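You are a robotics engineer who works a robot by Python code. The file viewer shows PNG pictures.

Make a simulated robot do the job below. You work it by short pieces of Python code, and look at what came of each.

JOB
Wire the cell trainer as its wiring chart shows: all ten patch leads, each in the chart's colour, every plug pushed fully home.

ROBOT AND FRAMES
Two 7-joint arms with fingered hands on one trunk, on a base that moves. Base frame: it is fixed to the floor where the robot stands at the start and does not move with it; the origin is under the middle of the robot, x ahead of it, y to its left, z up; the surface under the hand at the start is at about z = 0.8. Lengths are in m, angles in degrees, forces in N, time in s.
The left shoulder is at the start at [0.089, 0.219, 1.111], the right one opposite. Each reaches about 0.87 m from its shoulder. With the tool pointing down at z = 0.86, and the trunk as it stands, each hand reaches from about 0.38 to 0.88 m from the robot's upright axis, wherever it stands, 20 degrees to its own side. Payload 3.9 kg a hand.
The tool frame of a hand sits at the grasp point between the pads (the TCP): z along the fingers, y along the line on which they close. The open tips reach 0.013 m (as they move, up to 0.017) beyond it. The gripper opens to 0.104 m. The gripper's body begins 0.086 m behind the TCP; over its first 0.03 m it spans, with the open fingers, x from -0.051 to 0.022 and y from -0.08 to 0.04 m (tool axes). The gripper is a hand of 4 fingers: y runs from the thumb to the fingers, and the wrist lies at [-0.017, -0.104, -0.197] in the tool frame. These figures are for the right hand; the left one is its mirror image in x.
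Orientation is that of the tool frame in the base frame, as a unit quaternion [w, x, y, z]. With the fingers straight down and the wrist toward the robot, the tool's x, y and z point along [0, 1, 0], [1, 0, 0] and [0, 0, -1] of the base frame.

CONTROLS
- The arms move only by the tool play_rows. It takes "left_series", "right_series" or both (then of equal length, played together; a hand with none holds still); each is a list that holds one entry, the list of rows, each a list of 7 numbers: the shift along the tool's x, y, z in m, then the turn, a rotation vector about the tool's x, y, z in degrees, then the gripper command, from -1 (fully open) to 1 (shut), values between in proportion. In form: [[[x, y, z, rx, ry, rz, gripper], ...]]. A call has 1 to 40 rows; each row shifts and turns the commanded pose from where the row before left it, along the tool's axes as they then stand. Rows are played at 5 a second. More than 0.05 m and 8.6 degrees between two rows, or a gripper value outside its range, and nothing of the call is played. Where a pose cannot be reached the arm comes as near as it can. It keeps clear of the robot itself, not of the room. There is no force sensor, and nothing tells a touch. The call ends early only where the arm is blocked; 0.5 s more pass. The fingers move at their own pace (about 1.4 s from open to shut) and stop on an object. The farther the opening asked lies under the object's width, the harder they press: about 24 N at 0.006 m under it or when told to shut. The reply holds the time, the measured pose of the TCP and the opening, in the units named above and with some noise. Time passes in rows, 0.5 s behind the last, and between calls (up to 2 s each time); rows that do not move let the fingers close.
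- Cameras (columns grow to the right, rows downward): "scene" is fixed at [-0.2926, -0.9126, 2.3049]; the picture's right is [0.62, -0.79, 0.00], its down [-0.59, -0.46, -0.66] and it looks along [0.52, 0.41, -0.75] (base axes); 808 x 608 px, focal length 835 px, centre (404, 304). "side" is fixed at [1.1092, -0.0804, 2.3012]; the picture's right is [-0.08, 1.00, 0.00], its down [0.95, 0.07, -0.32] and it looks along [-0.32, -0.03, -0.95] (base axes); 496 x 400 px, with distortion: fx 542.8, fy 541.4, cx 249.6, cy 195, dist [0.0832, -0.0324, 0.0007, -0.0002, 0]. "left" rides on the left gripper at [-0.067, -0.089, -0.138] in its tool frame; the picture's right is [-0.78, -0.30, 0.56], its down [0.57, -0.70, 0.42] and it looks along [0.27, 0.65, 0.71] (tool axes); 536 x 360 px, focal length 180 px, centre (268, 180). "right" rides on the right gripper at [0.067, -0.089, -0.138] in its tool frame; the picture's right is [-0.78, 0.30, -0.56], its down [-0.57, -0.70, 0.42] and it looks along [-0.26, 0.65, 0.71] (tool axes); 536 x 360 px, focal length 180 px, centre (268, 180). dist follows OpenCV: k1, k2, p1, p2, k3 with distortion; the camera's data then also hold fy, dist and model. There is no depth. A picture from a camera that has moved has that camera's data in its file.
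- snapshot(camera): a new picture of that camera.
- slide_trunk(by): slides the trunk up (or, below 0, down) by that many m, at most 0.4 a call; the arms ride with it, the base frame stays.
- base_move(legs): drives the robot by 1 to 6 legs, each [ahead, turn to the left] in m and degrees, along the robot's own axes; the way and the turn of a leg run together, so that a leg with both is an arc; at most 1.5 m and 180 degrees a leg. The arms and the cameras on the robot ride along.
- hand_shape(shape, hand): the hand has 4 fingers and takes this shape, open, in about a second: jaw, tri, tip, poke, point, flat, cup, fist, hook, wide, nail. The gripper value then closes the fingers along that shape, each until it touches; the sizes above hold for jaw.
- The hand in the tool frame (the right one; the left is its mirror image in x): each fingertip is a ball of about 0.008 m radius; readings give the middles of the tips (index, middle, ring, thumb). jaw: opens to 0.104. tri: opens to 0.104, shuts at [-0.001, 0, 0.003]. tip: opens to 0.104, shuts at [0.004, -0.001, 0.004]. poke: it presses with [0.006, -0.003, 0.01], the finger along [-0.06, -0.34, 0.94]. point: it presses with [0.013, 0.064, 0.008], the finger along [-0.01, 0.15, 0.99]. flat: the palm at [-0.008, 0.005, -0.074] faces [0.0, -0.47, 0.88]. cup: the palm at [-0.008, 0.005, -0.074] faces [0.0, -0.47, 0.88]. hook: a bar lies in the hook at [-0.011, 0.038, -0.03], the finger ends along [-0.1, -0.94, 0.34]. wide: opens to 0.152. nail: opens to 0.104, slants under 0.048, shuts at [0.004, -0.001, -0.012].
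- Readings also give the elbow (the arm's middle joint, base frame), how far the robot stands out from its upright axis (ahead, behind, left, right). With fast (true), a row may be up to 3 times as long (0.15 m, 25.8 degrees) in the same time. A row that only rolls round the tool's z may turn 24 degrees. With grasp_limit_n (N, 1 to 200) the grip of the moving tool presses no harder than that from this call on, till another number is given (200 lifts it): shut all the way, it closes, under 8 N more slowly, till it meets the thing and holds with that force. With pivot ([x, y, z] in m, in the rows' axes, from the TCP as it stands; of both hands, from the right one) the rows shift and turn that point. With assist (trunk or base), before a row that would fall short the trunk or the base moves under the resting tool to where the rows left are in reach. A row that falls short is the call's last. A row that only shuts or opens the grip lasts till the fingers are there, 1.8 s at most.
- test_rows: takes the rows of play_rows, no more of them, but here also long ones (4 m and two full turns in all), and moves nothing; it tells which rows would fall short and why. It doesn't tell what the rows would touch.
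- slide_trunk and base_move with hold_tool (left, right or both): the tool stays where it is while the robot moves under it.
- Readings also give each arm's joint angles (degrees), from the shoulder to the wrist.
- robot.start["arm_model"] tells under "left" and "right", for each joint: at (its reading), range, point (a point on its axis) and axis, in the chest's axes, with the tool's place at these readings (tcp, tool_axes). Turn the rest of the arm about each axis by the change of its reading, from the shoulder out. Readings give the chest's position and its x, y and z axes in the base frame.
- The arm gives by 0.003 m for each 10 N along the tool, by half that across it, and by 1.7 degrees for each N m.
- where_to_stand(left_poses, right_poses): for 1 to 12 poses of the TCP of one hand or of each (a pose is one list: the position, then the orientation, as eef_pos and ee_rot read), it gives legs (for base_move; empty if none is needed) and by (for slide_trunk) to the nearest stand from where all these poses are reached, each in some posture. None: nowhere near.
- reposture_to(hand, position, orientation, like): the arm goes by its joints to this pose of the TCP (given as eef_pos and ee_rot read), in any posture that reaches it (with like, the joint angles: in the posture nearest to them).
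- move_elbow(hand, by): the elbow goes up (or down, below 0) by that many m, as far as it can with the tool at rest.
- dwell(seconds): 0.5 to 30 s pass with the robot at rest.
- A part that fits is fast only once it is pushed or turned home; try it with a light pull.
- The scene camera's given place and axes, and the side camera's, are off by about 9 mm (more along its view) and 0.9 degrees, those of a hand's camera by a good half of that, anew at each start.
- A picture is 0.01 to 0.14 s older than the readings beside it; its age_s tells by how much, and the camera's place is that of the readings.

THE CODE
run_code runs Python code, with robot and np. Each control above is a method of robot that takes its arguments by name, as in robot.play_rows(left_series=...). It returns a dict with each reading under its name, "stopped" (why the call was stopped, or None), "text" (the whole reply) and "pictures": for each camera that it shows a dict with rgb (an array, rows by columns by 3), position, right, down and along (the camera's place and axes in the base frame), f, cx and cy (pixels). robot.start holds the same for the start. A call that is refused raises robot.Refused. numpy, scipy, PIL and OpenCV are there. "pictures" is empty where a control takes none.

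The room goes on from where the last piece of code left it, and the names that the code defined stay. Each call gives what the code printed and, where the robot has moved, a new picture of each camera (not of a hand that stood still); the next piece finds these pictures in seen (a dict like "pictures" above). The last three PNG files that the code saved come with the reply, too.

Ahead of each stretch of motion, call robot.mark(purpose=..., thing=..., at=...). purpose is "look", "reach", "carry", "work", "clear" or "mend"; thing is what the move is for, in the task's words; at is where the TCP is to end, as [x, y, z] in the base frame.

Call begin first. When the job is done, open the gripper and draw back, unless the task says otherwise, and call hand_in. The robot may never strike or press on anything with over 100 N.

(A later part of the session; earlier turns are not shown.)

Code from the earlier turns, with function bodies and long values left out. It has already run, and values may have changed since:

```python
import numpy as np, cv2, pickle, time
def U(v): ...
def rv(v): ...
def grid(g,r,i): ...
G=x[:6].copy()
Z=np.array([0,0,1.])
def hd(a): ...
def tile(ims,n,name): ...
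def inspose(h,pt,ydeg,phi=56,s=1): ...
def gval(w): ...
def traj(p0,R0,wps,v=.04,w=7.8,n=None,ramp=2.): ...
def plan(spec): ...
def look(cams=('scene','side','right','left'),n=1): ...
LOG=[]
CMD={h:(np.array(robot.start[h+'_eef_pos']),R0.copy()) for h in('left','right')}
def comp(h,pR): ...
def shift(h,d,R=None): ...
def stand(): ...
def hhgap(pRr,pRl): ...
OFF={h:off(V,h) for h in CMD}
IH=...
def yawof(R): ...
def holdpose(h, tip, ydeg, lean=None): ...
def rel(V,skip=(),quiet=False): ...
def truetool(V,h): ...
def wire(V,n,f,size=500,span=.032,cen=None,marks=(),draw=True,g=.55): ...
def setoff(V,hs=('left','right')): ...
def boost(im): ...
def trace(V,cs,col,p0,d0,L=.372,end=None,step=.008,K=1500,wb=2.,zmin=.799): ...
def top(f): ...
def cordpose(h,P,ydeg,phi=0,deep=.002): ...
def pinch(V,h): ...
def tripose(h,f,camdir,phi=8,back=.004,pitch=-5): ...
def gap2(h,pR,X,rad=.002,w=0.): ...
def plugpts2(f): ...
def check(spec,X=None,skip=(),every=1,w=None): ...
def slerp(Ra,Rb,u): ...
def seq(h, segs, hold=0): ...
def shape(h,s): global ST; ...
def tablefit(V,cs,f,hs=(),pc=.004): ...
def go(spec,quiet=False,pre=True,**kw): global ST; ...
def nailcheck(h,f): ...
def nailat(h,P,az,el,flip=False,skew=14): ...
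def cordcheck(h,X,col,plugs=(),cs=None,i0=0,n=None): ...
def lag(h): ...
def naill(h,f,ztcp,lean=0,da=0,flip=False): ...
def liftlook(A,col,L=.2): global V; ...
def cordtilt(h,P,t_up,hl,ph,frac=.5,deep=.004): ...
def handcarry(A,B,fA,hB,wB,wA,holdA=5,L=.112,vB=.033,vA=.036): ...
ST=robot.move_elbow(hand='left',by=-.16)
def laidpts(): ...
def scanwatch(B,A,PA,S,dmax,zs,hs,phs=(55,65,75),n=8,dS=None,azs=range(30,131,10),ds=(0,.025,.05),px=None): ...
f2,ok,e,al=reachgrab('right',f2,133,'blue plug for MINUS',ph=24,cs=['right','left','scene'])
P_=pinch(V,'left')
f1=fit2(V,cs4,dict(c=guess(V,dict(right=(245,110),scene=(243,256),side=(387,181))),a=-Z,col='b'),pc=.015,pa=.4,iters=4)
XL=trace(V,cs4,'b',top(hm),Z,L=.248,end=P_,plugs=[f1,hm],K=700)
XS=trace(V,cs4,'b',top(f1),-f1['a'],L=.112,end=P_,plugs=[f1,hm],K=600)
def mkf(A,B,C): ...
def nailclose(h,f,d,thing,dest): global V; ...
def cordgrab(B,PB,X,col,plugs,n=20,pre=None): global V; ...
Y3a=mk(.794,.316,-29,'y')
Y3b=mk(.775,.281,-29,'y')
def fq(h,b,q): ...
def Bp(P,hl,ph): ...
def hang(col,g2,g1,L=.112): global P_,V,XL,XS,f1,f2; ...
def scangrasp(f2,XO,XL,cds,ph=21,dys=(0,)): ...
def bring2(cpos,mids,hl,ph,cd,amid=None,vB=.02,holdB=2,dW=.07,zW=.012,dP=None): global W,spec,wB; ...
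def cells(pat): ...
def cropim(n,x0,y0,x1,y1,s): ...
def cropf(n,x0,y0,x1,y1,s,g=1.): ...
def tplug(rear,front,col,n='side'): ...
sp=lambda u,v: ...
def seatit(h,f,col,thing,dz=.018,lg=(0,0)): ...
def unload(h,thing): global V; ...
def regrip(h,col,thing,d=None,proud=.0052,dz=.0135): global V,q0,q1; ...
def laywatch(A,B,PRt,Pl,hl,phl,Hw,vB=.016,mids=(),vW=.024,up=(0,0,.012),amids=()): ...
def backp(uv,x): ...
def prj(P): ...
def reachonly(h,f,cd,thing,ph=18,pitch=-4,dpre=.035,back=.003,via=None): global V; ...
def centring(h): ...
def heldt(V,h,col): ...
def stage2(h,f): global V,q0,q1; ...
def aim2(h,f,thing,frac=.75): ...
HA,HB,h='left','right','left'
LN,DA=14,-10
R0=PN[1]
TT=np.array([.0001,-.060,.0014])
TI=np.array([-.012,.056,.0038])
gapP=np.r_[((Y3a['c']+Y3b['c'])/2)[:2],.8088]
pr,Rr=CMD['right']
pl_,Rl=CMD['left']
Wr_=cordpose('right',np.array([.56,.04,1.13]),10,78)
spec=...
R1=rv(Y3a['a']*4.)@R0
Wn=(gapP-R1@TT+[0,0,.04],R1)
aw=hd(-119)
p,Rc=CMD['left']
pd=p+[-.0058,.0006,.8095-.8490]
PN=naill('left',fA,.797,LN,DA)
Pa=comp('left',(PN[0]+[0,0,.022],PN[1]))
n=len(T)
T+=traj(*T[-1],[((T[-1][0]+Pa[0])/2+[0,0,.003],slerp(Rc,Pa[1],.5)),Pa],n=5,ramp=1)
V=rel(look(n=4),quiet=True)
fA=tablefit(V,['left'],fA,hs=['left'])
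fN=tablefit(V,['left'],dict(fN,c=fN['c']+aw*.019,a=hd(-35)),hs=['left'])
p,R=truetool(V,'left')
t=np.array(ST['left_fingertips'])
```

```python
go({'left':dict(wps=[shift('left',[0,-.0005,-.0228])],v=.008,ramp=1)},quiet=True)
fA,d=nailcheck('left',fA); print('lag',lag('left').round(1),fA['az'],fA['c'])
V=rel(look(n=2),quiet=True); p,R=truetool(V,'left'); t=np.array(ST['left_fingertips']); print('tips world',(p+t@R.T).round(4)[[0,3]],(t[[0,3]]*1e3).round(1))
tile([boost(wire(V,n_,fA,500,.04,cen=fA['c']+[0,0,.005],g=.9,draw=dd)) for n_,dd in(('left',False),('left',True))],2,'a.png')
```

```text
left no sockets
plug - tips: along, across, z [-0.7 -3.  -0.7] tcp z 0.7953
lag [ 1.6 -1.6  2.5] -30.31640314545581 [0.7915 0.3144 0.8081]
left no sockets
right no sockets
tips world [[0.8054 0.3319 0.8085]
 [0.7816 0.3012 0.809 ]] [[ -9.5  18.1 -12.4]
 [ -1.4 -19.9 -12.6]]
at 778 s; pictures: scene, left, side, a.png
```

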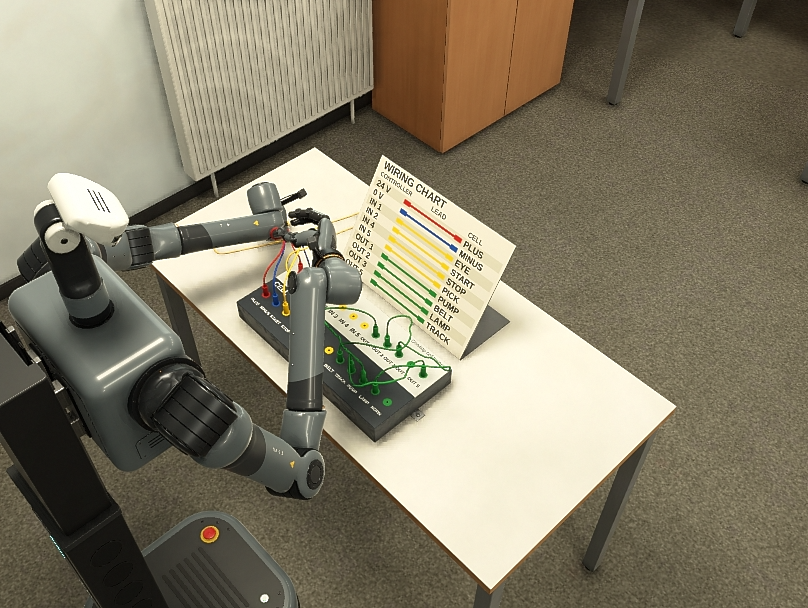

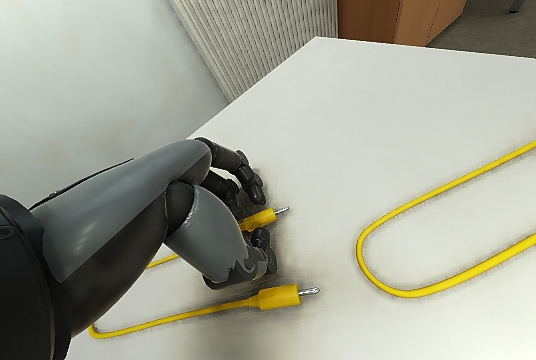

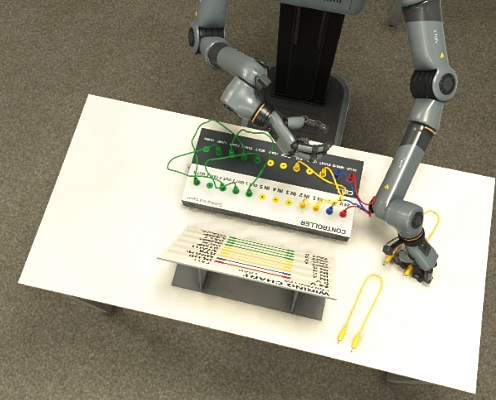

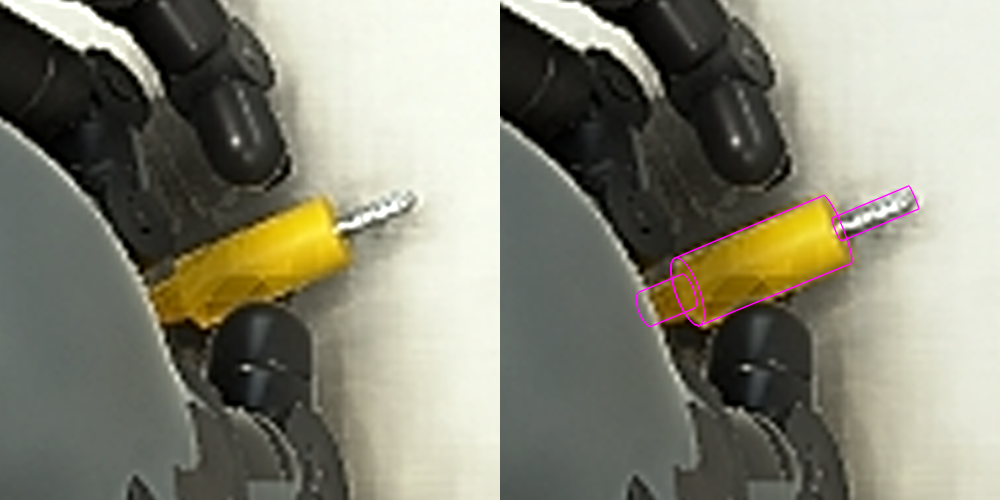

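```python
ok=nailclose('left',fA,d,'yellow patch lead (IN 5 to PICK)',[.605,.305,1.275]); print(ok)
wr=[nailat('left',[.785,.325,.905],-50,28),nailat('left',[.755,.345,1.06],-64,58),nailat('left',[.69,.345,1.245],-80,86),nailat('left',[.605,.305,1.275],-90,92)+(.018,)]
Wl=cordpose('right',np.array([.595,.225,1.145]),12,82)
TL=seq('left',[dict(wps=wr,v=.028,w=6.8,ramp=3)]); TR=seq('right',[dict(wps=[Wl],v=.025,ramp=3)],hold=max(len(TL)-10,0))
spec={'right':dict(T=TR),'left':dict(T=TL)}
check(spec,every=2)
```

```text
closed 0.009 [[-8.2, 9.1, -11.5], [-1.4, -15.4, -13.8]]
left no sockets
right no sockets
span mm 23.3
True
 0 hh  209 | r [0.56  0.038 1.131] floor 240.7 chart 281 plugs 205.9 laid (113.1, (45, 299)) | l [0.789 0.319 0.824] floor 11.6 chart 141 plugs 128.0 laid (20.2, (45, 118))
 2 hh  214 | r [0.56  0.038 1.131] floor 240.7 chart 281 plugs 205.9 laid (113.1, (45, 299)) | l [0.787 0.323 0.862] floor 47.7 chart 183 plugs 169.1 laid (56.8, (45, 118))
 4 hh  239 | r [0.56  0.038 1.131] floor 240.7 chart 281 plugs 205.9 laid (113.1, (45, 299)) | l [0.783 0.328 0.917] floor 101.7 chart 213 plugs 197.2 laid (117.0, (44, 118))
 6 hh  276 | r [0.56  0.038 1.131] floor 240.7 chart 281 plugs 205.9 laid (113.1, (45, 299)) | l [0.774 0.335 0.973] floor 155.8 chart 237 plugs 223.1 laid (133.5, (4, 118))
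 8 hh  307 | r [0.56  0.038 1.131] floor 240.7 chart 281 plugs 205.9 laid (113.1, (45, 299)) | l [0.763 0.341 1.028] floor 205.9 chart 262 plugs 254.1 laid (153.5, (2, 118))
10 hh  308 | r [0.56  0.038 1.131] floor 240.7 chart 281 plugs 205.9 laid (113.1, (45, 299)) | l [0.75  0.341 1.085] floor 255.1 chart 284 plugs 286.0 laid (182.4, (1, 118))
12 hh  303 | r [0.56  0.038 1.131] floor 240.7 chart 281 plugs 205.9 laid (113.1, (45, 299)) | l [0.733 0.341 1.149] floor 313.1 chart 313 plugs 326.1 laid (220.4, (18, 118))
14 hh  299 | r [0.561 0.043 1.132] floor 241.0 chart 281 plugs 205.6 laid (111.8, (45, 299)) | l [0.713 0.339 1.206] floor 364.8 chart 343 plugs 365.2 laid (258.6, (18, 118))
16 hh  267 | r [0.568 0.078 1.135] floor 242.1 chart 280 plugs 205.8 laid (104.5, (45, 300)) | l [0.691 0.337 1.24 ] floor 393.8 chart 368 plugs 388.0 laid (278.3, (31, 118))
18 hh  210 | r [0.578 0.131 1.139] floor 242.5 chart 279 plugs 208.3 laid (102.1, (45, 302)) | l [0.664 0.329 1.257] floor 407.1 chart 386 plugs 392.2 laid (282.4, (31, 118))
20 hh  154 | r [0.588 0.184 1.143] floor 242.9 chart 278 plugs 206.6 laid (112.9, (45, 304)) | l [0.632 0.312 1.268] floor 407.1 chart 401 plugs 389.7 laid (281.1, (31, 118))
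22 hh  111 | r [0.594 0.219 1.146] floor 243.1 chart 277 plugs 206.1 laid (122.9, (34, 350)) | l [0.608 0.299 1.271] floor 401.3 chart 408 plugs 381.3 laid (278.0, (31, 118))
23 hh  105 | r [0.595 0.223 1.146] floor 243.1 chart 277 plugs 206.3 laid (124.2, (34, 350)) | l [0.605 0.297 1.271] floor 400.3 chart 409 plugs 379.9 laid (277.5, (31, 118))
24 rows: every row is in reach
at 781 s; pictures: scene, left, side, a.png
```

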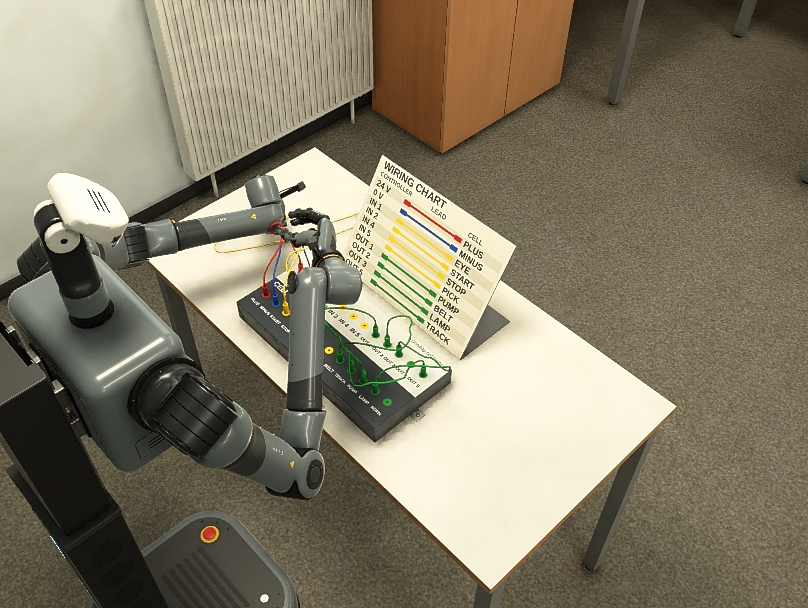

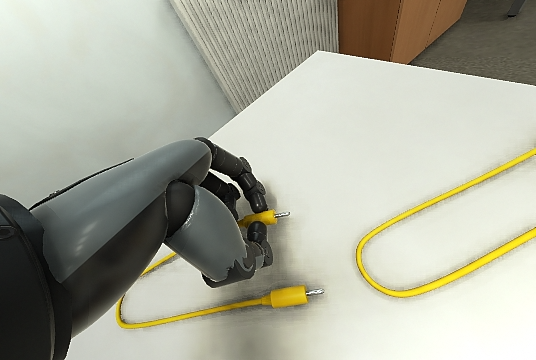

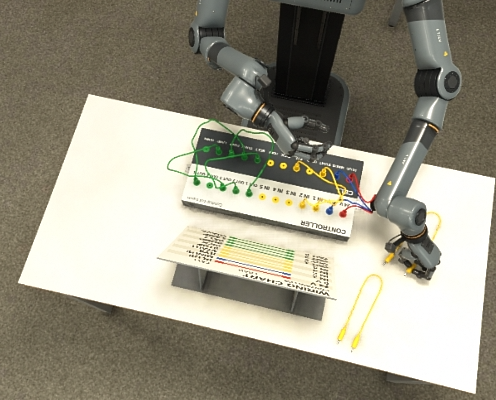

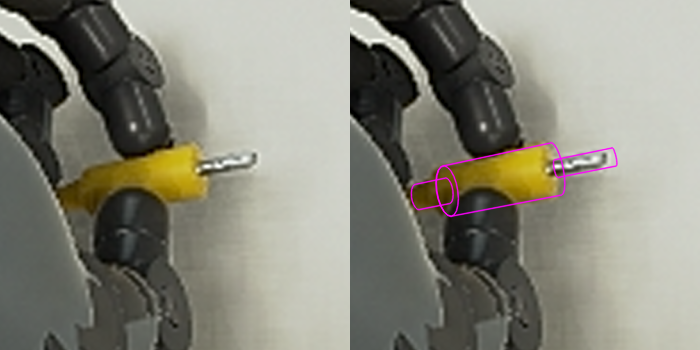

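```python
wr=[nailat('left',[.785,.322,.905],-50,28),nailat('left',[.765,.322,1.06],-62,56),nailat('left',[.725,.318,1.235],-77,84),nailat('left',[.605,.31,1.275],-90,92)+(.016,)]
Wl=cordpose('right',np.array([.595,.228,1.145]),12,82)
TL=seq('left',[dict(wps=wr,v=.026,w=6.5,ramp=3)]); TR=seq('right',[dict(wps=[Wl],v=.025,ramp=3)],hold=max(len(TL)-10,0))
spec={'right':dict(T=TR),'left':dict(T=TL)}
go(spec); V=look(n=1); V=look(n=1); V=look(n=2)
fA,X=liftlook('left','y',.36)
```

```text
27 rows, clock 786.4
  right [0.5959 0.2276 1.1488] err [0.6 1.4 2.5] w 0.0267 q [46, 6, -50, 94, 41, -28, 87]
  left [0.6046 0.3028 1.2711] err [-0.8  1.   0.5] w 0.0057 q [4, 52, 40, 110, 112, -71, 67]
left no sockets
right no sockets
left no sockets
right no sockets
c [0.6048 0.3112 1.2728] lean(deg x,y) [-3.4 -8.8] sd [0.22 0.44 0.15] rms 0.26
   in hand c [-2.1 -1.8 -8.2] a [-0.937 -0.295  0.189] tips along [  2.3 -20.6   1.4] dist [12.  44.7 12.6]
[[0.606, 0.315, 1.252], [0.607, 0.313, 1.228], [0.608, 0.313, 1.204], [0.611, 0.313, 1.18], [0.615, 0.315, 1.156], [0.623, 0.318, 1.134], [0.633, 0.318, 1.112], [0.643, 0.318, 1.091], [0.644, 0.319, 1.067], [0.637, 0.321, 1.044], [0.629, 0.325, 1.022], [0.632, 0.336, 1.002], [0.643, 0.349, 0.985], [0.654, 0.364, 0.97], [0.665, 0.379, 0.954], [0.676, 0.394, 0.939]]
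at 788 s; pictures: scene, right, left, side, a.png
```

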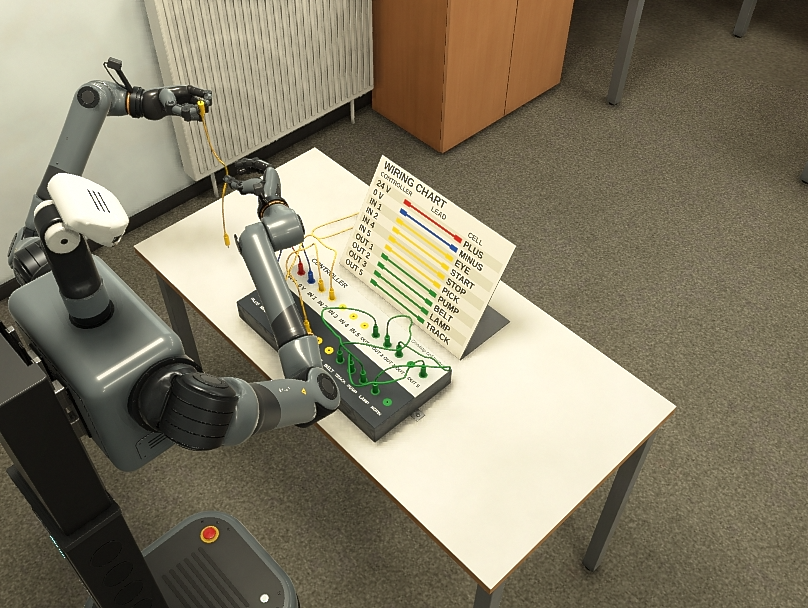

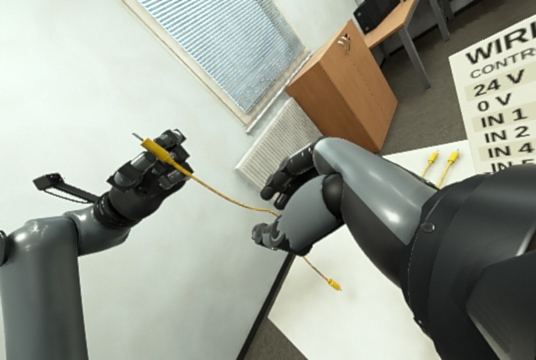

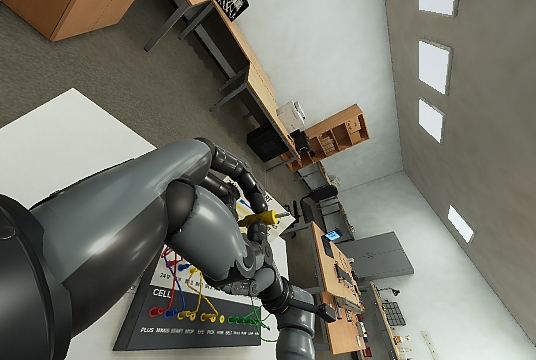

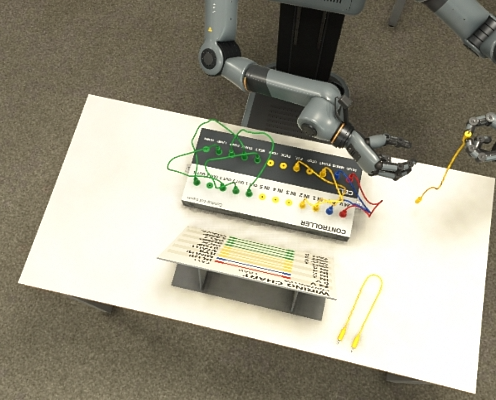

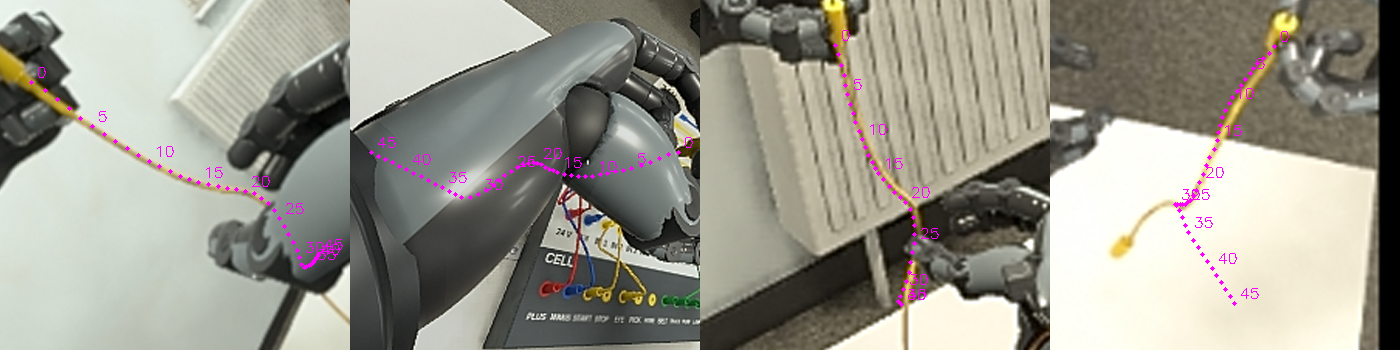

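```python
X0=X.copy(); V=look(n=2)
fA,X=liftlook('left','y',.24); print(np.linalg.norm(X[:20]-X0[:20],axis=1).max())
i=14; t_=U(X[i-2]-X[i+2]); PB=cordtilt('right',X[i],t_,12,86,.55); print(X[i],(PB[1].T@t_).round(2),hhgap(PB,CMD['left']),fq('right',stand(),PB))
assert np.linalg.norm(X[14]-X0[14])<.006
robot.mark(purpose='reach',thing='yellow lead: its cord',at=[float(x) for x in PB[0]])
pre=(PB[0]-PB[1][:,2]*.03,PB[1])
cordgrab('right',PB,X,'y',[fA],n=19,pre=pre); print(ST['right_joint angles'])
```

```text
left no sockets
right no sockets
left no sockets
right no sockets
c [0.6048 0.3113 1.2728] lean(deg x,y) [-3.6 -8.4] sd [0.22 0.44 0.15] rms 0.26
   in hand c [-2.1 -1.8 -8.2] a [-0.937 -0.298  0.182] tips along [  2.4 -20.3   1.5] dist [12.  44.8 12.6]
[[0.606, 0.315, 1.251], [0.607, 0.313, 1.228], [0.607, 0.313, 1.204], [0.61, 0.313, 1.18], [0.614, 0.314, 1.156], [0.622, 0.316, 1.134], [0.631, 0.318, 1.112], [0.641, 0.317, 1.09], [0.642, 0.316, 1.066], [0.634, 0.317, 1.044], [0.627, 0.324, 1.022]]
0.0023435906532786213
[0.6188 0.315  1.1409] [ 0.98 -0.17 -0.11] (0.059, (1, 13))  17
left no sockets
right no sockets
cord in tool [-1.1  1.3  1.6]
closed [[7.2, 4.8, 5.2], [-11.2, 3.9, 4.6], [-0.5, -12.6, 4.1]]
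[57.5, -6.2, -56.8, 68.1, 38.9, -4.1, 84.8]
at 793 s; pictures: scene, right, side, a.png
```

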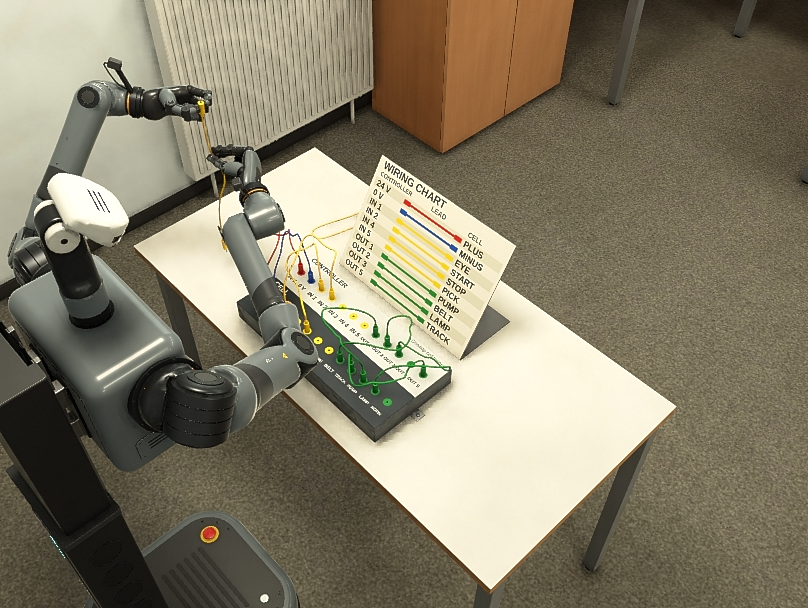

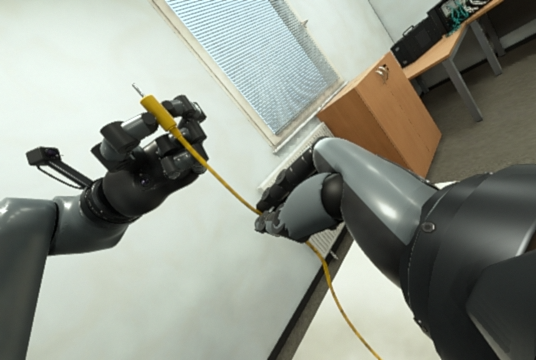

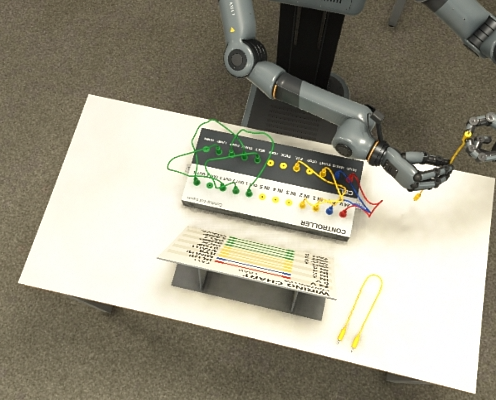

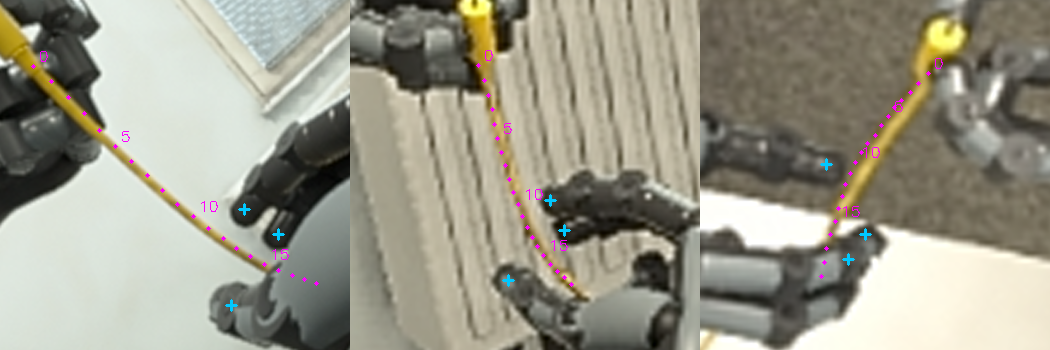

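```python
V,Y,c=cordcheck('right',X,'y',[fA],n=19)
Pc=pinch(V,'right'); tile([boost(wire(V,n,None,500,.03,cen=Pc,g=.55,draw=False)) for n in('right','scene','side')],3,'a.png')
setoff(V); key=(1,5); S=grid(G,*key); print(S,pinch(V,'right'),fA['c'])
wB=[Bp(p,hh,ph) for p,hh,ph in(([.585,.275,1.30],10,50),([.55,.13,1.315],8,55),([.515,.015,1.285],6,57),([.498,-.035,1.235],5,58))]
wA=[inspose('left',np.array([.575,.39,1.26]),-22,60,-1),inspose('left',np.array([.56,.25,1.165]),-40,38,-1),inspose('left',np.array([.55,.075,1.07]),-50,24,-1)]
spec=handcarry('left','right',fA,12,wB,wA); check(spec,every=2)
```

```text
left no sockets
right no sockets
cord in tool [ 1.2  0.5 10.3]
[ 0.5289 -0.0456  0.8531] [0.6184 0.3184 1.1407] [0.6048 0.3113 1.2728]
span [132, 128, 125, 125, 126]
 0 hh   61 | r [0.62  0.313 1.143] floor 219.4 chart 284 plugs 181.9 laid (98.9, (45, 341)) | l [0.606 0.31  1.27 ] floor 404.6 chart 416 plugs 385.2 laid (281.9, (31, 118))
 2 hh   62 | r [0.619 0.316 1.152] floor 286.2 chart 298 plugs 248.6 laid (165.0, (45, 341)) | l [0.607 0.344 1.269] floor 389.3 chart 432 plugs 398.2 laid (293.2, (31, 118))
 4 hh   69 | r [0.619 0.317 1.16 ] floor 307.3 chart 310 plugs 286.7 laid (180.7, (31, 118)) | l [0.608 0.369 1.268] floor 374.4 chart 445 plugs 409.2 laid (303.3, (31, 118))
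 6 hh   80 | r [0.619 0.317 1.161] floor 310.1 chart 313 plugs 289.3 laid (183.6, (31, 118)) | l [0.605 0.384 1.269] floor 375.6 chart 452 plugs 418.5 laid (313.2, (31, 118))
 8 hh  119 | r [0.619 0.317 1.165] floor 318.9 chart 322 plugs 297.4 laid (192.5, (31, 118)) | l [0.595 0.428 1.273] floor 379.4 chart 488 plugs 448.0 laid (345.2, (31, 118))
10 hh  111 | r [0.615 0.317 1.188] floor 340.0 chart 336 plugs 317.6 laid (214.3, (31, 118)) | l [0.595 0.428 1.273] floor 379.4 chart 488 plugs 448.0 laid (345.2, (31, 118))
12 hh   97 | r [0.603 0.305 1.251] floor 395.8 chart 372 plugs 370.9 laid (272.6, (31, 117)) | l [0.595 0.428 1.273] floor 379.4 chart 488 plugs 448.0 laid (345.2, (31, 118))
14 hh  124 | r [0.586 0.278 1.3  ] floor 436.2 chart 402 plugs 407.4 laid (317.2, (31, 117)) | l [0.595 0.428 1.273] floor 382.0 chart 488 plugs 448.9 laid (346.0, (31, 118))
16 hh  177 | r [0.57  0.224 1.311] floor 439.6 chart 405 plugs 405.7 laid (314.1, (31, 350)) | l [0.59  0.425 1.272] floor 404.4 chart 489 plugs 453.8 laid (350.7, (31, 118))
18 hh  243 | r [0.554 0.145 1.316] floor 442.4 chart 409 plugs 406.0 laid (310.3, (31, 351)) | l [0.584 0.415 1.269] floor 432.5 chart 485 plugs 446.4 laid (345.6, (18, 118))
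20 hh  292 | r [0.534 0.076 1.308] floor 433.9 chart 412 plugs 398.0 laid (310.0, (31, 341)) | l [0.578 0.398 1.264] floor 438.9 chart 476 plugs 433.4 laid (334.4, (18, 118))
22 hh  318 | r [0.514 0.014 1.285] floor 409.7 chart 409 plugs 372.8 laid (277.4, (31, 303)) | l [0.571 0.361 1.244] floor 416.3 chart 447 plugs 396.1 laid (300.2, (18, 118))
24 hh  286 | r [ 0.502 -0.024  1.251] floor 374.8 chart 398 plugs 341.6 laid (236.5, (31, 303)) | l [0.564 0.29  1.194] floor 343.0 chart 388 plugs 318.3 laid (230.2, (18, 118))
26 hh  235 | r [ 0.498 -0.034  1.236] floor 359.9 chart 393 plugs 325.1 laid (220.5, (31, 302)) | l [0.559 0.223 1.152] floor 286.2 chart 344 plugs 255.5 laid (182.5, (18, 118))
28 hh  184 | r [ 0.498 -0.034  1.236] floor 359.9 chart 393 plugs 325.1 laid (220.5, (31, 302)) | l [0.554 0.158 1.116] floor 247.3 chart 311 plugs 210.6 laid (134.1, (18, 342))
30 hh  143 | r [ 0.498 -0.034  1.236] floor 359.9 chart 393 plugs 325.1 laid (220.5, (31, 302)) | l [0.551 0.098 1.085] floor 216.8 chart 290 plugs 181.2 laid (92.4, (18, 340))
32 hh  131 | r [ 0.498 -0.034  1.236] floor 359.9 chart 393 plugs 325.1 laid (220.5, (31, 302)) | l [0.55  0.076 1.074] floor 206.2 chart 283 plugs 170.4 laid (84.1, (18, 340))
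33 rows: every row is in reach
at 794 s; pictures: scene, side, a.png
```

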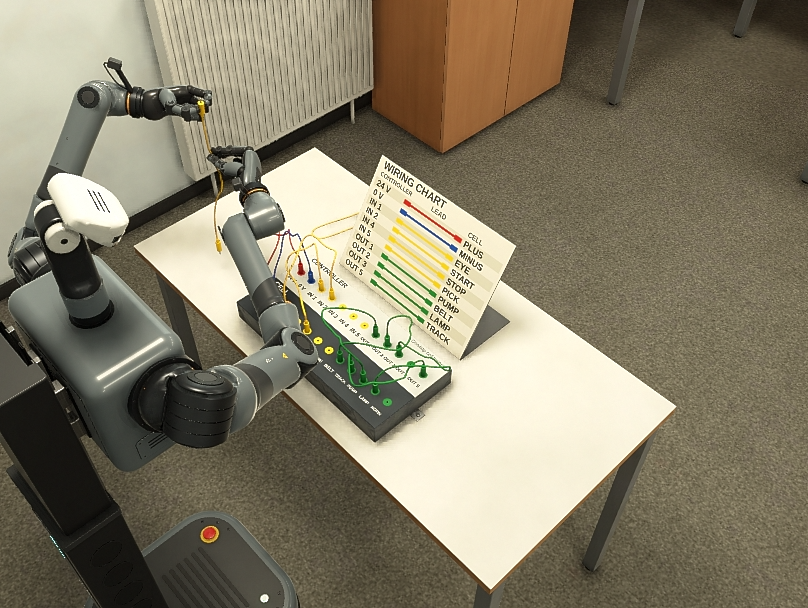

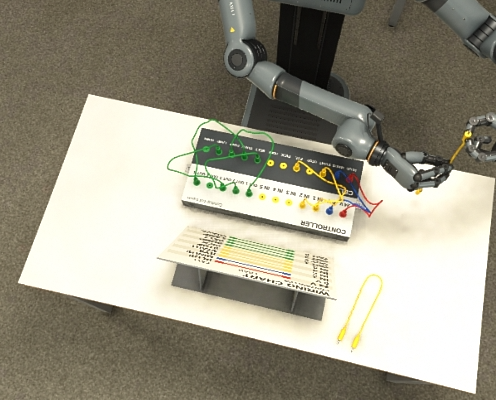

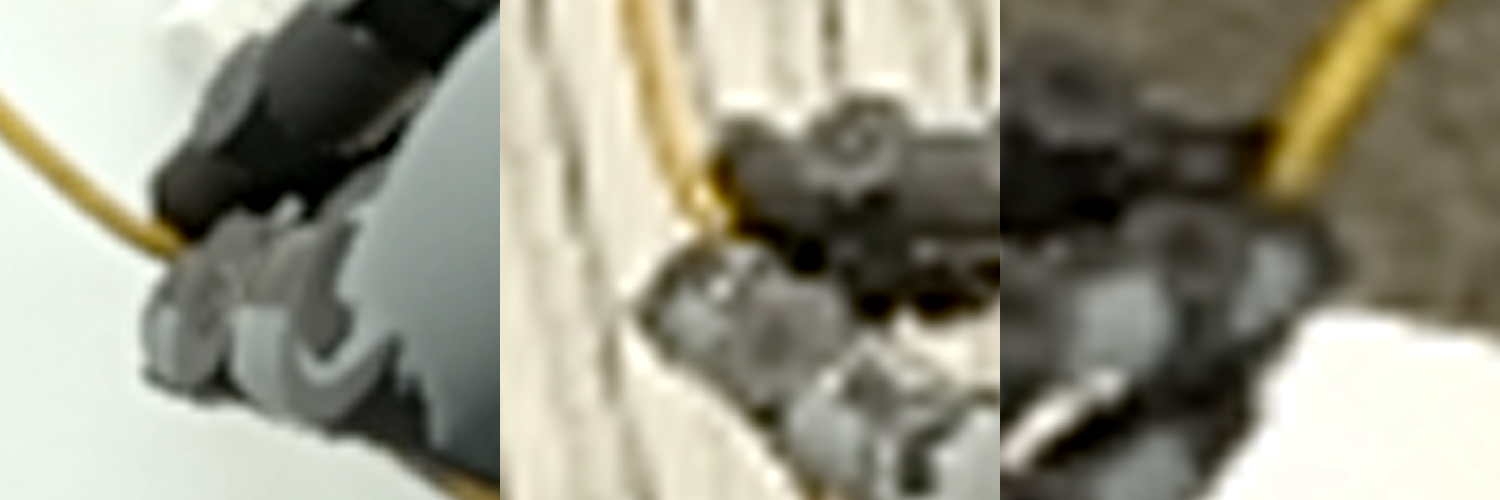

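```python
p,R=truetool(V,'right'); t=np.array(ST['right_fingertips']); print((t*1e3).round(1).tolist(),ST['right_width'])
mk_=[p+R@np.array([x,-.0039,z]) for z in(.004,.010) for x in(.008,.014,.02,.026)]
tile([boost(wire(V,n,None,600,.03,cen=Pc,g=.55,draw=True,marks=mk_)) for n in('right','scene')],2,'a.png')
Y2=trace(V,['right','scene','side'],'y',top(fA),-fA['a'],L=.104,plugs=[fA],K=900); print(((Y2-p)@R*1e3).round(1)[-6:].tolist())
for L in LOG:
    for hh in('left','right'):
        if L.get(hh+'_shape')=='tri' and L[hh+'_width']<.003 and L[hh+'_eef_pos'][2]>1.19: print(hh,L['clock'],np.round(np.array(L[hh+'_fingertips'])[[0,1,3]]*1e3,1).tolist())
```

```text
[[7.2, 4.8, 5.2], [-11.2, 3.9, 4.6], [-30.1, -6.7, -54.0], [-0.5, -12.6, 4.1]] 0.0001
Traceback (most recent call last):
  File "code499", line 3, in <module>
    tile([boost(wire(V,n,None,600,.03,cen=Pc,g=.55,draw=True,marks=mk_)) for n in('right','scene')],2,'a.png')
                ~~~~^^^^^^^^^^^^^^^^^^^^^^^^^^^^^^^^^^^^^^^^^^^^^^^^^^^
TypeError: 'NoneType' object is not subscriptable
at 794 s; pictures: none, as the robot has not moved
```

```python
tile([boost(wire(V,n,heldt(V,'left','y'),600,.03,cen=Pc,g=.55,draw=True,marks=mk_)) for n in('right','scene')],2,'a.png')
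Y2=trace(V,['right','scene','side'],'y',top(fA),-fA['a'],L=.104,plugs=[fA],K=900); print(((Y2-p)@R*1e3).round(1)[-6:].tolist())
for L in LOG:
    for hh in('left','right'):
        if L.get(hh+'_shape')=='tri' and L[hh+'_width']<.003 and L[hh+'_eef_pos'][2]>1.19: print(hh,L['clock'],np.round(np.array(L[hh+'_fingertips'])[[0,1,3]]*1e3,1).tolist())
```

```text
[[47.4, -3.4, -1.5], [39.6, -4.7, -0.6], [31.7, -6.0, 0.2], [23.8, -6.7, 1.3], [15.9, -6.9, 1.9], [8.1, -5.5, 3.1]]
left 368.6 [[-7.2, 2.2, 4.2], [10.7, 0.8, 4.4], [2.5, -8.2, 3.2]]
left 377.3 [[-7.2, 2.2, 4.2], [10.7, 0.8, 4.4], [2.5, -8.2, 3.2]]
left 379.0 [[-7.2, 2.2, 4.2], [10.7, 0.8, 4.4], [2.5, -8.2, 3.2]]
left 380.2 [[-7.2, 2.2, 4.2], [10.7, 0.8, 4.4], [2.5, -8.2, 3.2]]
left 381.1 [[-7.2, 2.2, 4.2], [10.7, 0.8, 4.4], [2.5, -8.2, 3.2]]
left 382.6 [[-7.2, 2.2, 4.2], [10.7, 0.8, 4.4], [2.5, -8.2, 3.2]]
left 460.3 [[-7.1, 7.3, 5.4], [11.1, 3.1, 2.9], [-0.3, -7.8, 4.0]]
left 466.6 [[-7.1, 7.3, 5.4], [11.1, 3.1, 2.9], [-0.3, -7.8, 4.0]]
left 467.3 [[-7.1, 7.3, 5.4], [11.1, 3.1, 2.9], [-0.3, -7.8, 4.0]]
left 469.2 [[-7.1, 7.3, 5.4], [11.1, 3.1, 2.9], [-0.3, -7.8, 4.0]]
right 538.3 [[6.6, 4.5, 4.7], [-11.1, 0.9, 3.5], [-0.2, -7.4, 3.3]]
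right 541.7 [[6.6, 4.5, 4.7], [-11.1, 0.9, 3.5], [-0.2, -7.4, 3.3]]
right 543.2 [[6.6, 4.5, 4.7], [-11.1, 0.9, 3.5], [-0.2, -7.4, 3.3]]
left 631.7 [[-7.2, 0.6, 3.7], [11.6, 3.1, 4.4], [-0.6, -6.5, 3.9]]
left 638.1 [[-7.2, 0.6, 3.7], [11.6, 3.1, 4.4], [-0.6, -6.5, 3.9]]
left 639.6 [[-7.2, 0.6, 3.7], [11.6, 3.1, 4.4], [-0.6, -6.5, 3.9]]
left 729.8 [[-6.7, 2.7, 4.0], [11.0, 2.9, 3.6], [1.0, -8.2, 2.9]]
left 733.5 [[-6.7, 2.7, 4.0], [11.0, 2.9, 3.6], [1.0, -8.2, 2.9]]
left 734.0 [[-6.7, 2.7, 4.0], [11.0, 2.9, 3.6], [1.0, -8.2, 2.9]]
left 735.5 [[-6.7, 2.7, 4.0], [11.0, 2.9, 3.6], [1.0, -8.2, 2.9]]
at 794 s; pictures: a.png
```

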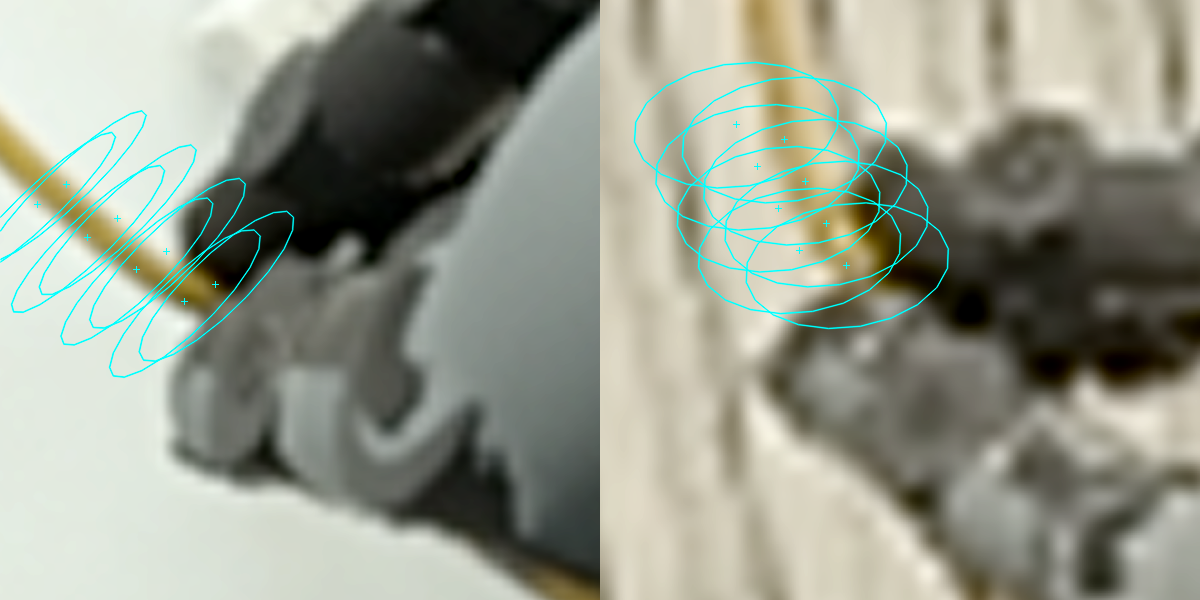

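```python
robot.mark(purpose='carry',thing='yellow patch lead (IN 5 to PICK)',at=[.498,-.035,1.235])
go(spec); shape('left','tri'); print(ST['chest position'])
V=rel(look(n=1),quiet=True); V=look(n=2)
```

```text
33 rows, clock 802.3
  right [ 0.4982 -0.0344  1.2372] err [0.2 0.1 1.4] w 0.0001 q [42, 58, -25, 141, 67, -54, 92]
  left [0.5504 0.078  1.0744] err [-0.   2.4  0.3] w 0.0293 q [23, 57, -9, 125, 89, -76, 15]
[0.0404, 0.0029, 1.2363]
at 804 s; pictures: scene, right, left, side
```

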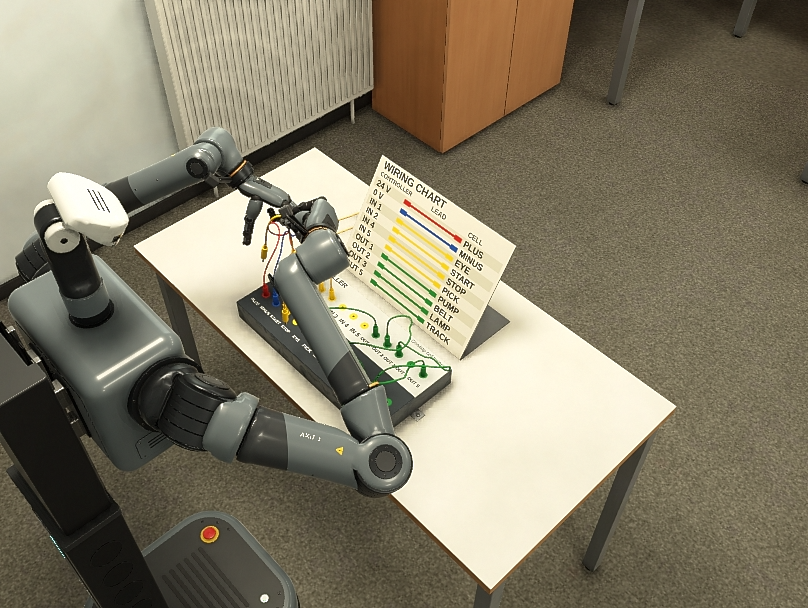

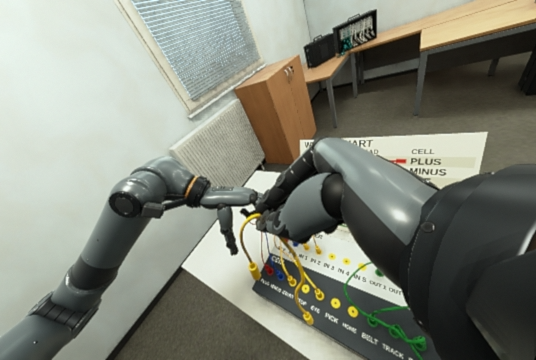

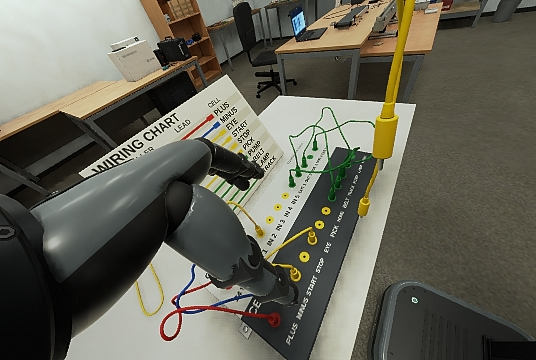

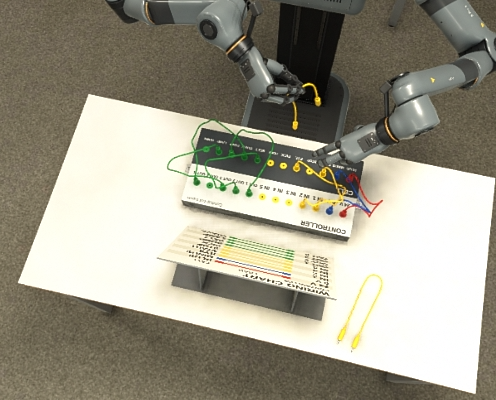

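```python
V=look(n=2)
hang('y',dict(left=(364,207),right=(308,318),side=(295,125)),dict(left=(385,137),right=(254,271),scene=(264,252),side=(317,101)))
XO=np.r_[plugpts2(f1),XS]; h0=yawof(CMD[HB][1]); print(S,h0)
scangrasp(f2,XO,XL,(-107,-122,-137,-152,-167))
IH['left']=(np.array([.002,.0008,.0068]),U([.22,-.12,.96])); PRt=holdpose('left',S+[0,0,.006],-45)
dS=(np.r_[XS[:8],plugpts2(f1)]-P_)@rv([0,0,-h0]).T
res=scanwatch(HB,HA,PRt,S,.215,(1.0,1.025,1.05,1.075),range(-30,41,10),dS=dS,azs=range(50,151,10),phs=(55,65,75,85))
```

```text
[ 0.4619 -0.0245  0.9827] [[-0.35, 0.04], [-0.16, 0.16], [-0.25, -0.44]]
c [ 0.4627 -0.024   0.9835] lean(deg x,y) [-2.5 -1.2] sd [0.34 0.53 0.53] rms 0.25
[0.4698 0.0194 1.1347] [[-0.33, -0.24], [0.21, 0.25], [-0.75, 0.38], [0.43, -0.26]]
c [0.4714 0.0178 1.1331] lean(deg x,y) [-5.5 11.2] sd [0.15 0.38 0.17] rms 0.19
pinch [ 0.4987 -0.0317  1.2355]
[[0.464, -0.024, 1.005], [0.464, -0.022, 1.037], [0.463, -0.026, 1.069], [0.467, -0.032, 1.1], [0.466, -0.042, 1.13], [0.47, -0.056, 1.158], [0.485, -0.051, 1.185], [0.502, -0.053, 1.211]]
[ 0.5289 -0.0456  0.8531] 3.0571619080491925
0 -107 other leg  20 own cord  12 los  77 laid  41 hands 108 True
0 -122 other leg  13 own cord  12 los  69 laid  38 hands 109 True
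0 -137 other leg  11 own cord  11 los  59 laid  36 hands 108 True
0 -152 other leg  12 own cord  10 los  50 laid  31 hands 107 True
0 -167 other leg  16 own cord   9 los  42 laid  26 hands  98 True
[0.437, -0.205, 1.0] -30 85 gap 0.164 az -137 daz 70 el 35 los 0.011 0.032 0.016 px [264.0, 284.0] short 110.1 29 laid 47.9
[0.529, -0.167, 1.0] -30 85 gap 0.088 az -128 daz 79 el 44 los 0.013 0.026 0.038 px [286.0, 330.0] short 33.2 11 laid 16.5
[0.472, -0.201, 1.025] -20 85 gap 0.151 az -128 daz 79 el 39 los 0.009 0.031 0.011 px [280.0, 289.0] short 91.5 11 laid 46.5
[0.437, -0.205, 1.0] -40 85 gap 0.162 az -141 daz 66 el 36 los 0.018 0.032 0.033 px [260.0, 303.0] short 104.5 23 laid 49.1
[0.452, -0.179, 1.0] -30 85 gap 0.135 az -139 daz 69 el 37 los 0.007 0.032 0.01 px [274.0, 284.0] short 81.3 27 laid 22.7
[0.466, -0.218, 1.0] -10 65 gap 0.155 az -125 daz 82 el 41 los 0.013 0.023 0.014 px [232.0, 253.0] short 116.5 11 laid 40.8
[0.452, -0.179, 1.0] -40 85 gap 0.133 az -144 daz 63 el 38 los 0.016 0.032 0.025 px [271.0, 301.0] short 75.1 20 laid 23.7
[0.592, -0.218, 1.0] -10 65 gap 0.14 az -101 daz 106 el 46 los 0.008 0.018 0.069 px [209.0, 332.0] short 86.8 31 laid 6.6
at 808 s; pictures: a.png
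```

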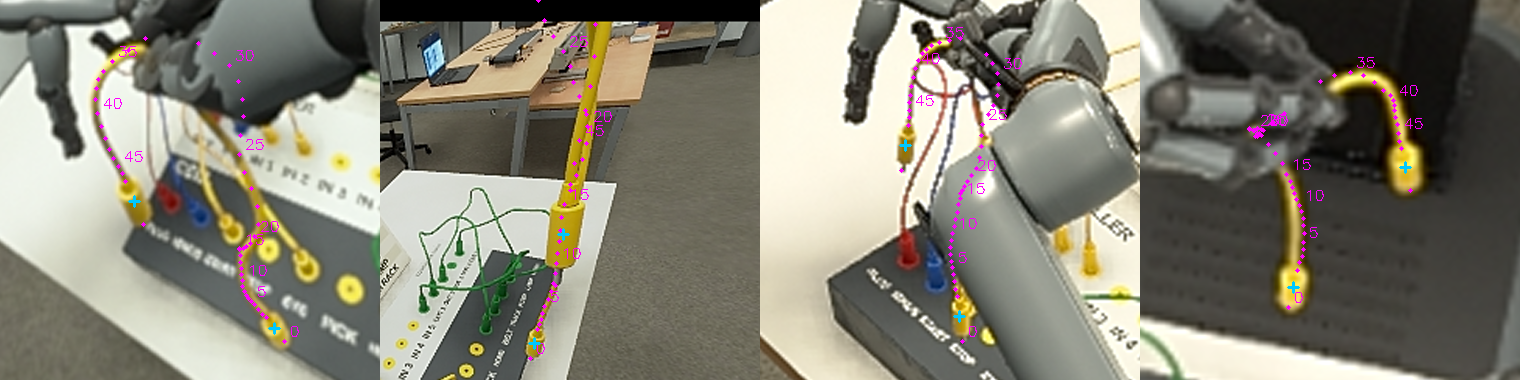

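```python
for cd in(-108,-120,-135):
  for ph in(18,24):
    PG_=tripose('left',f2,hd(cd),phi=ph,back=.003,pitch=-4); pre=(PG_[0]-hd(cd)*.035+Z*.005,PG_[1])
    for via in(None,(np.array([.515,.045,1.01]),slerp(CMD['left'][1],PG_[1],.8))):
        sp_={'left':dict(wps=([via] if via else [])+[comp('left',pre),comp('left',PG_)+(.013,)],v=.028,g=gval(.030),gr=(0,1e-3))}
        pp=plan(sp_)['left'][0]; print(cd,ph,via is not None,round(yawof(PG_[1])),[round(gap2('left',q,XO,.005,.03)[0]) for q in pp],gap2('left',pp[-1],XO,.005,.03)[1],'own',min(gap2('left',q,XL,.002,.04)[0] for q in pp[:-2]),'laid',min(gap2('left',q,laidpts(),.003,.05)[0] for q in pp),fq('left',stand(),PG_))
```

```text
-108 18 False -17 [88, 69, 46, 27, 20, 18, 20, 18, 16] (43, 4) own 16.0 laid 33.5   5
-108 18 True -17 [93, 86, 72, 55, 35, 20, 18, 20, 17, 16] (43, 4) own 14.6 laid 33.5   5
-108 24 False -16 [88, 71, 50, 34, 27, 24, 23, 23, 23] (43, 4) own 19.1 laid 34.6   4
-108 24 True -16 [93, 87, 75, 61, 45, 28, 23, 23, 23, 23] (43, 4) own 19.2 laid 34.6   4
-120 18 False -29 [88, 71, 49, 31, 19, 13, 14, 11, 10] (43, 4) own 15.7 laid 29.9   6
-120 18 True -29 [92, 84, 66, 47, 22, 13, 14, 11, 10] (43, 4) own 13.9 laid 29.9   6
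-120 24 False -28 [89, 72, 53, 38, 28, 21, 18, 18, 17] (43, 4) own 20.1 laid 31.1   4
-120 24 True -28 [93, 85, 71, 54, 32, 21, 18, 18, 17] (43, 4) own 19.8 laid 31.1   4
-135 18 False -44 [89, 72, 52, 36, 21, 12, 9, 6, 5] (43, 4) own 16.0 laid 27.7   5
-135 18 True -44 [93, 86, 70, 50, 25, 11, 8, 5, 5] (43, 4) own 15.1 laid 27.3   5
-135 24 False -43 [89, 74, 56, 43, 31, 21, 16, 14, 14] (42, 4) own 22.1 laid 28.3   6
-135 24 True -43 [93, 88, 75, 58, 35, 21, 14, 14, 14] (42, 4) own 22.5 laid 27.9   6
at 808 s; pictures: none, as the robot has not moved
```

```python
reachonly('left',f2,-124,'yellow plug for PICK',ph=23); print(ST['left_joint angles'])
```

```text
laid 36.3 hands 0.112
left no sockets
left no sockets
c [ 0.4627 -0.024   0.9835] lean(deg x,y) [-2.5 -1.2] sd [0.34 0.53 0.53] rms 0.25
   in hand c [ 2.6 -1.7  5.7] a [ 0.391 -0.068  0.918] tips along [-7.9 -1.  -1.8] dist [26.1 25.3 22.8]
axis off centre mm [ 0.8 -1.6] tips along -2.2
[11.1, 47.8, -33.3, 142.5, 40.7, -66.7, 48.8]
at 810 s; pictures: scene, left, side, a.png, b.png
```

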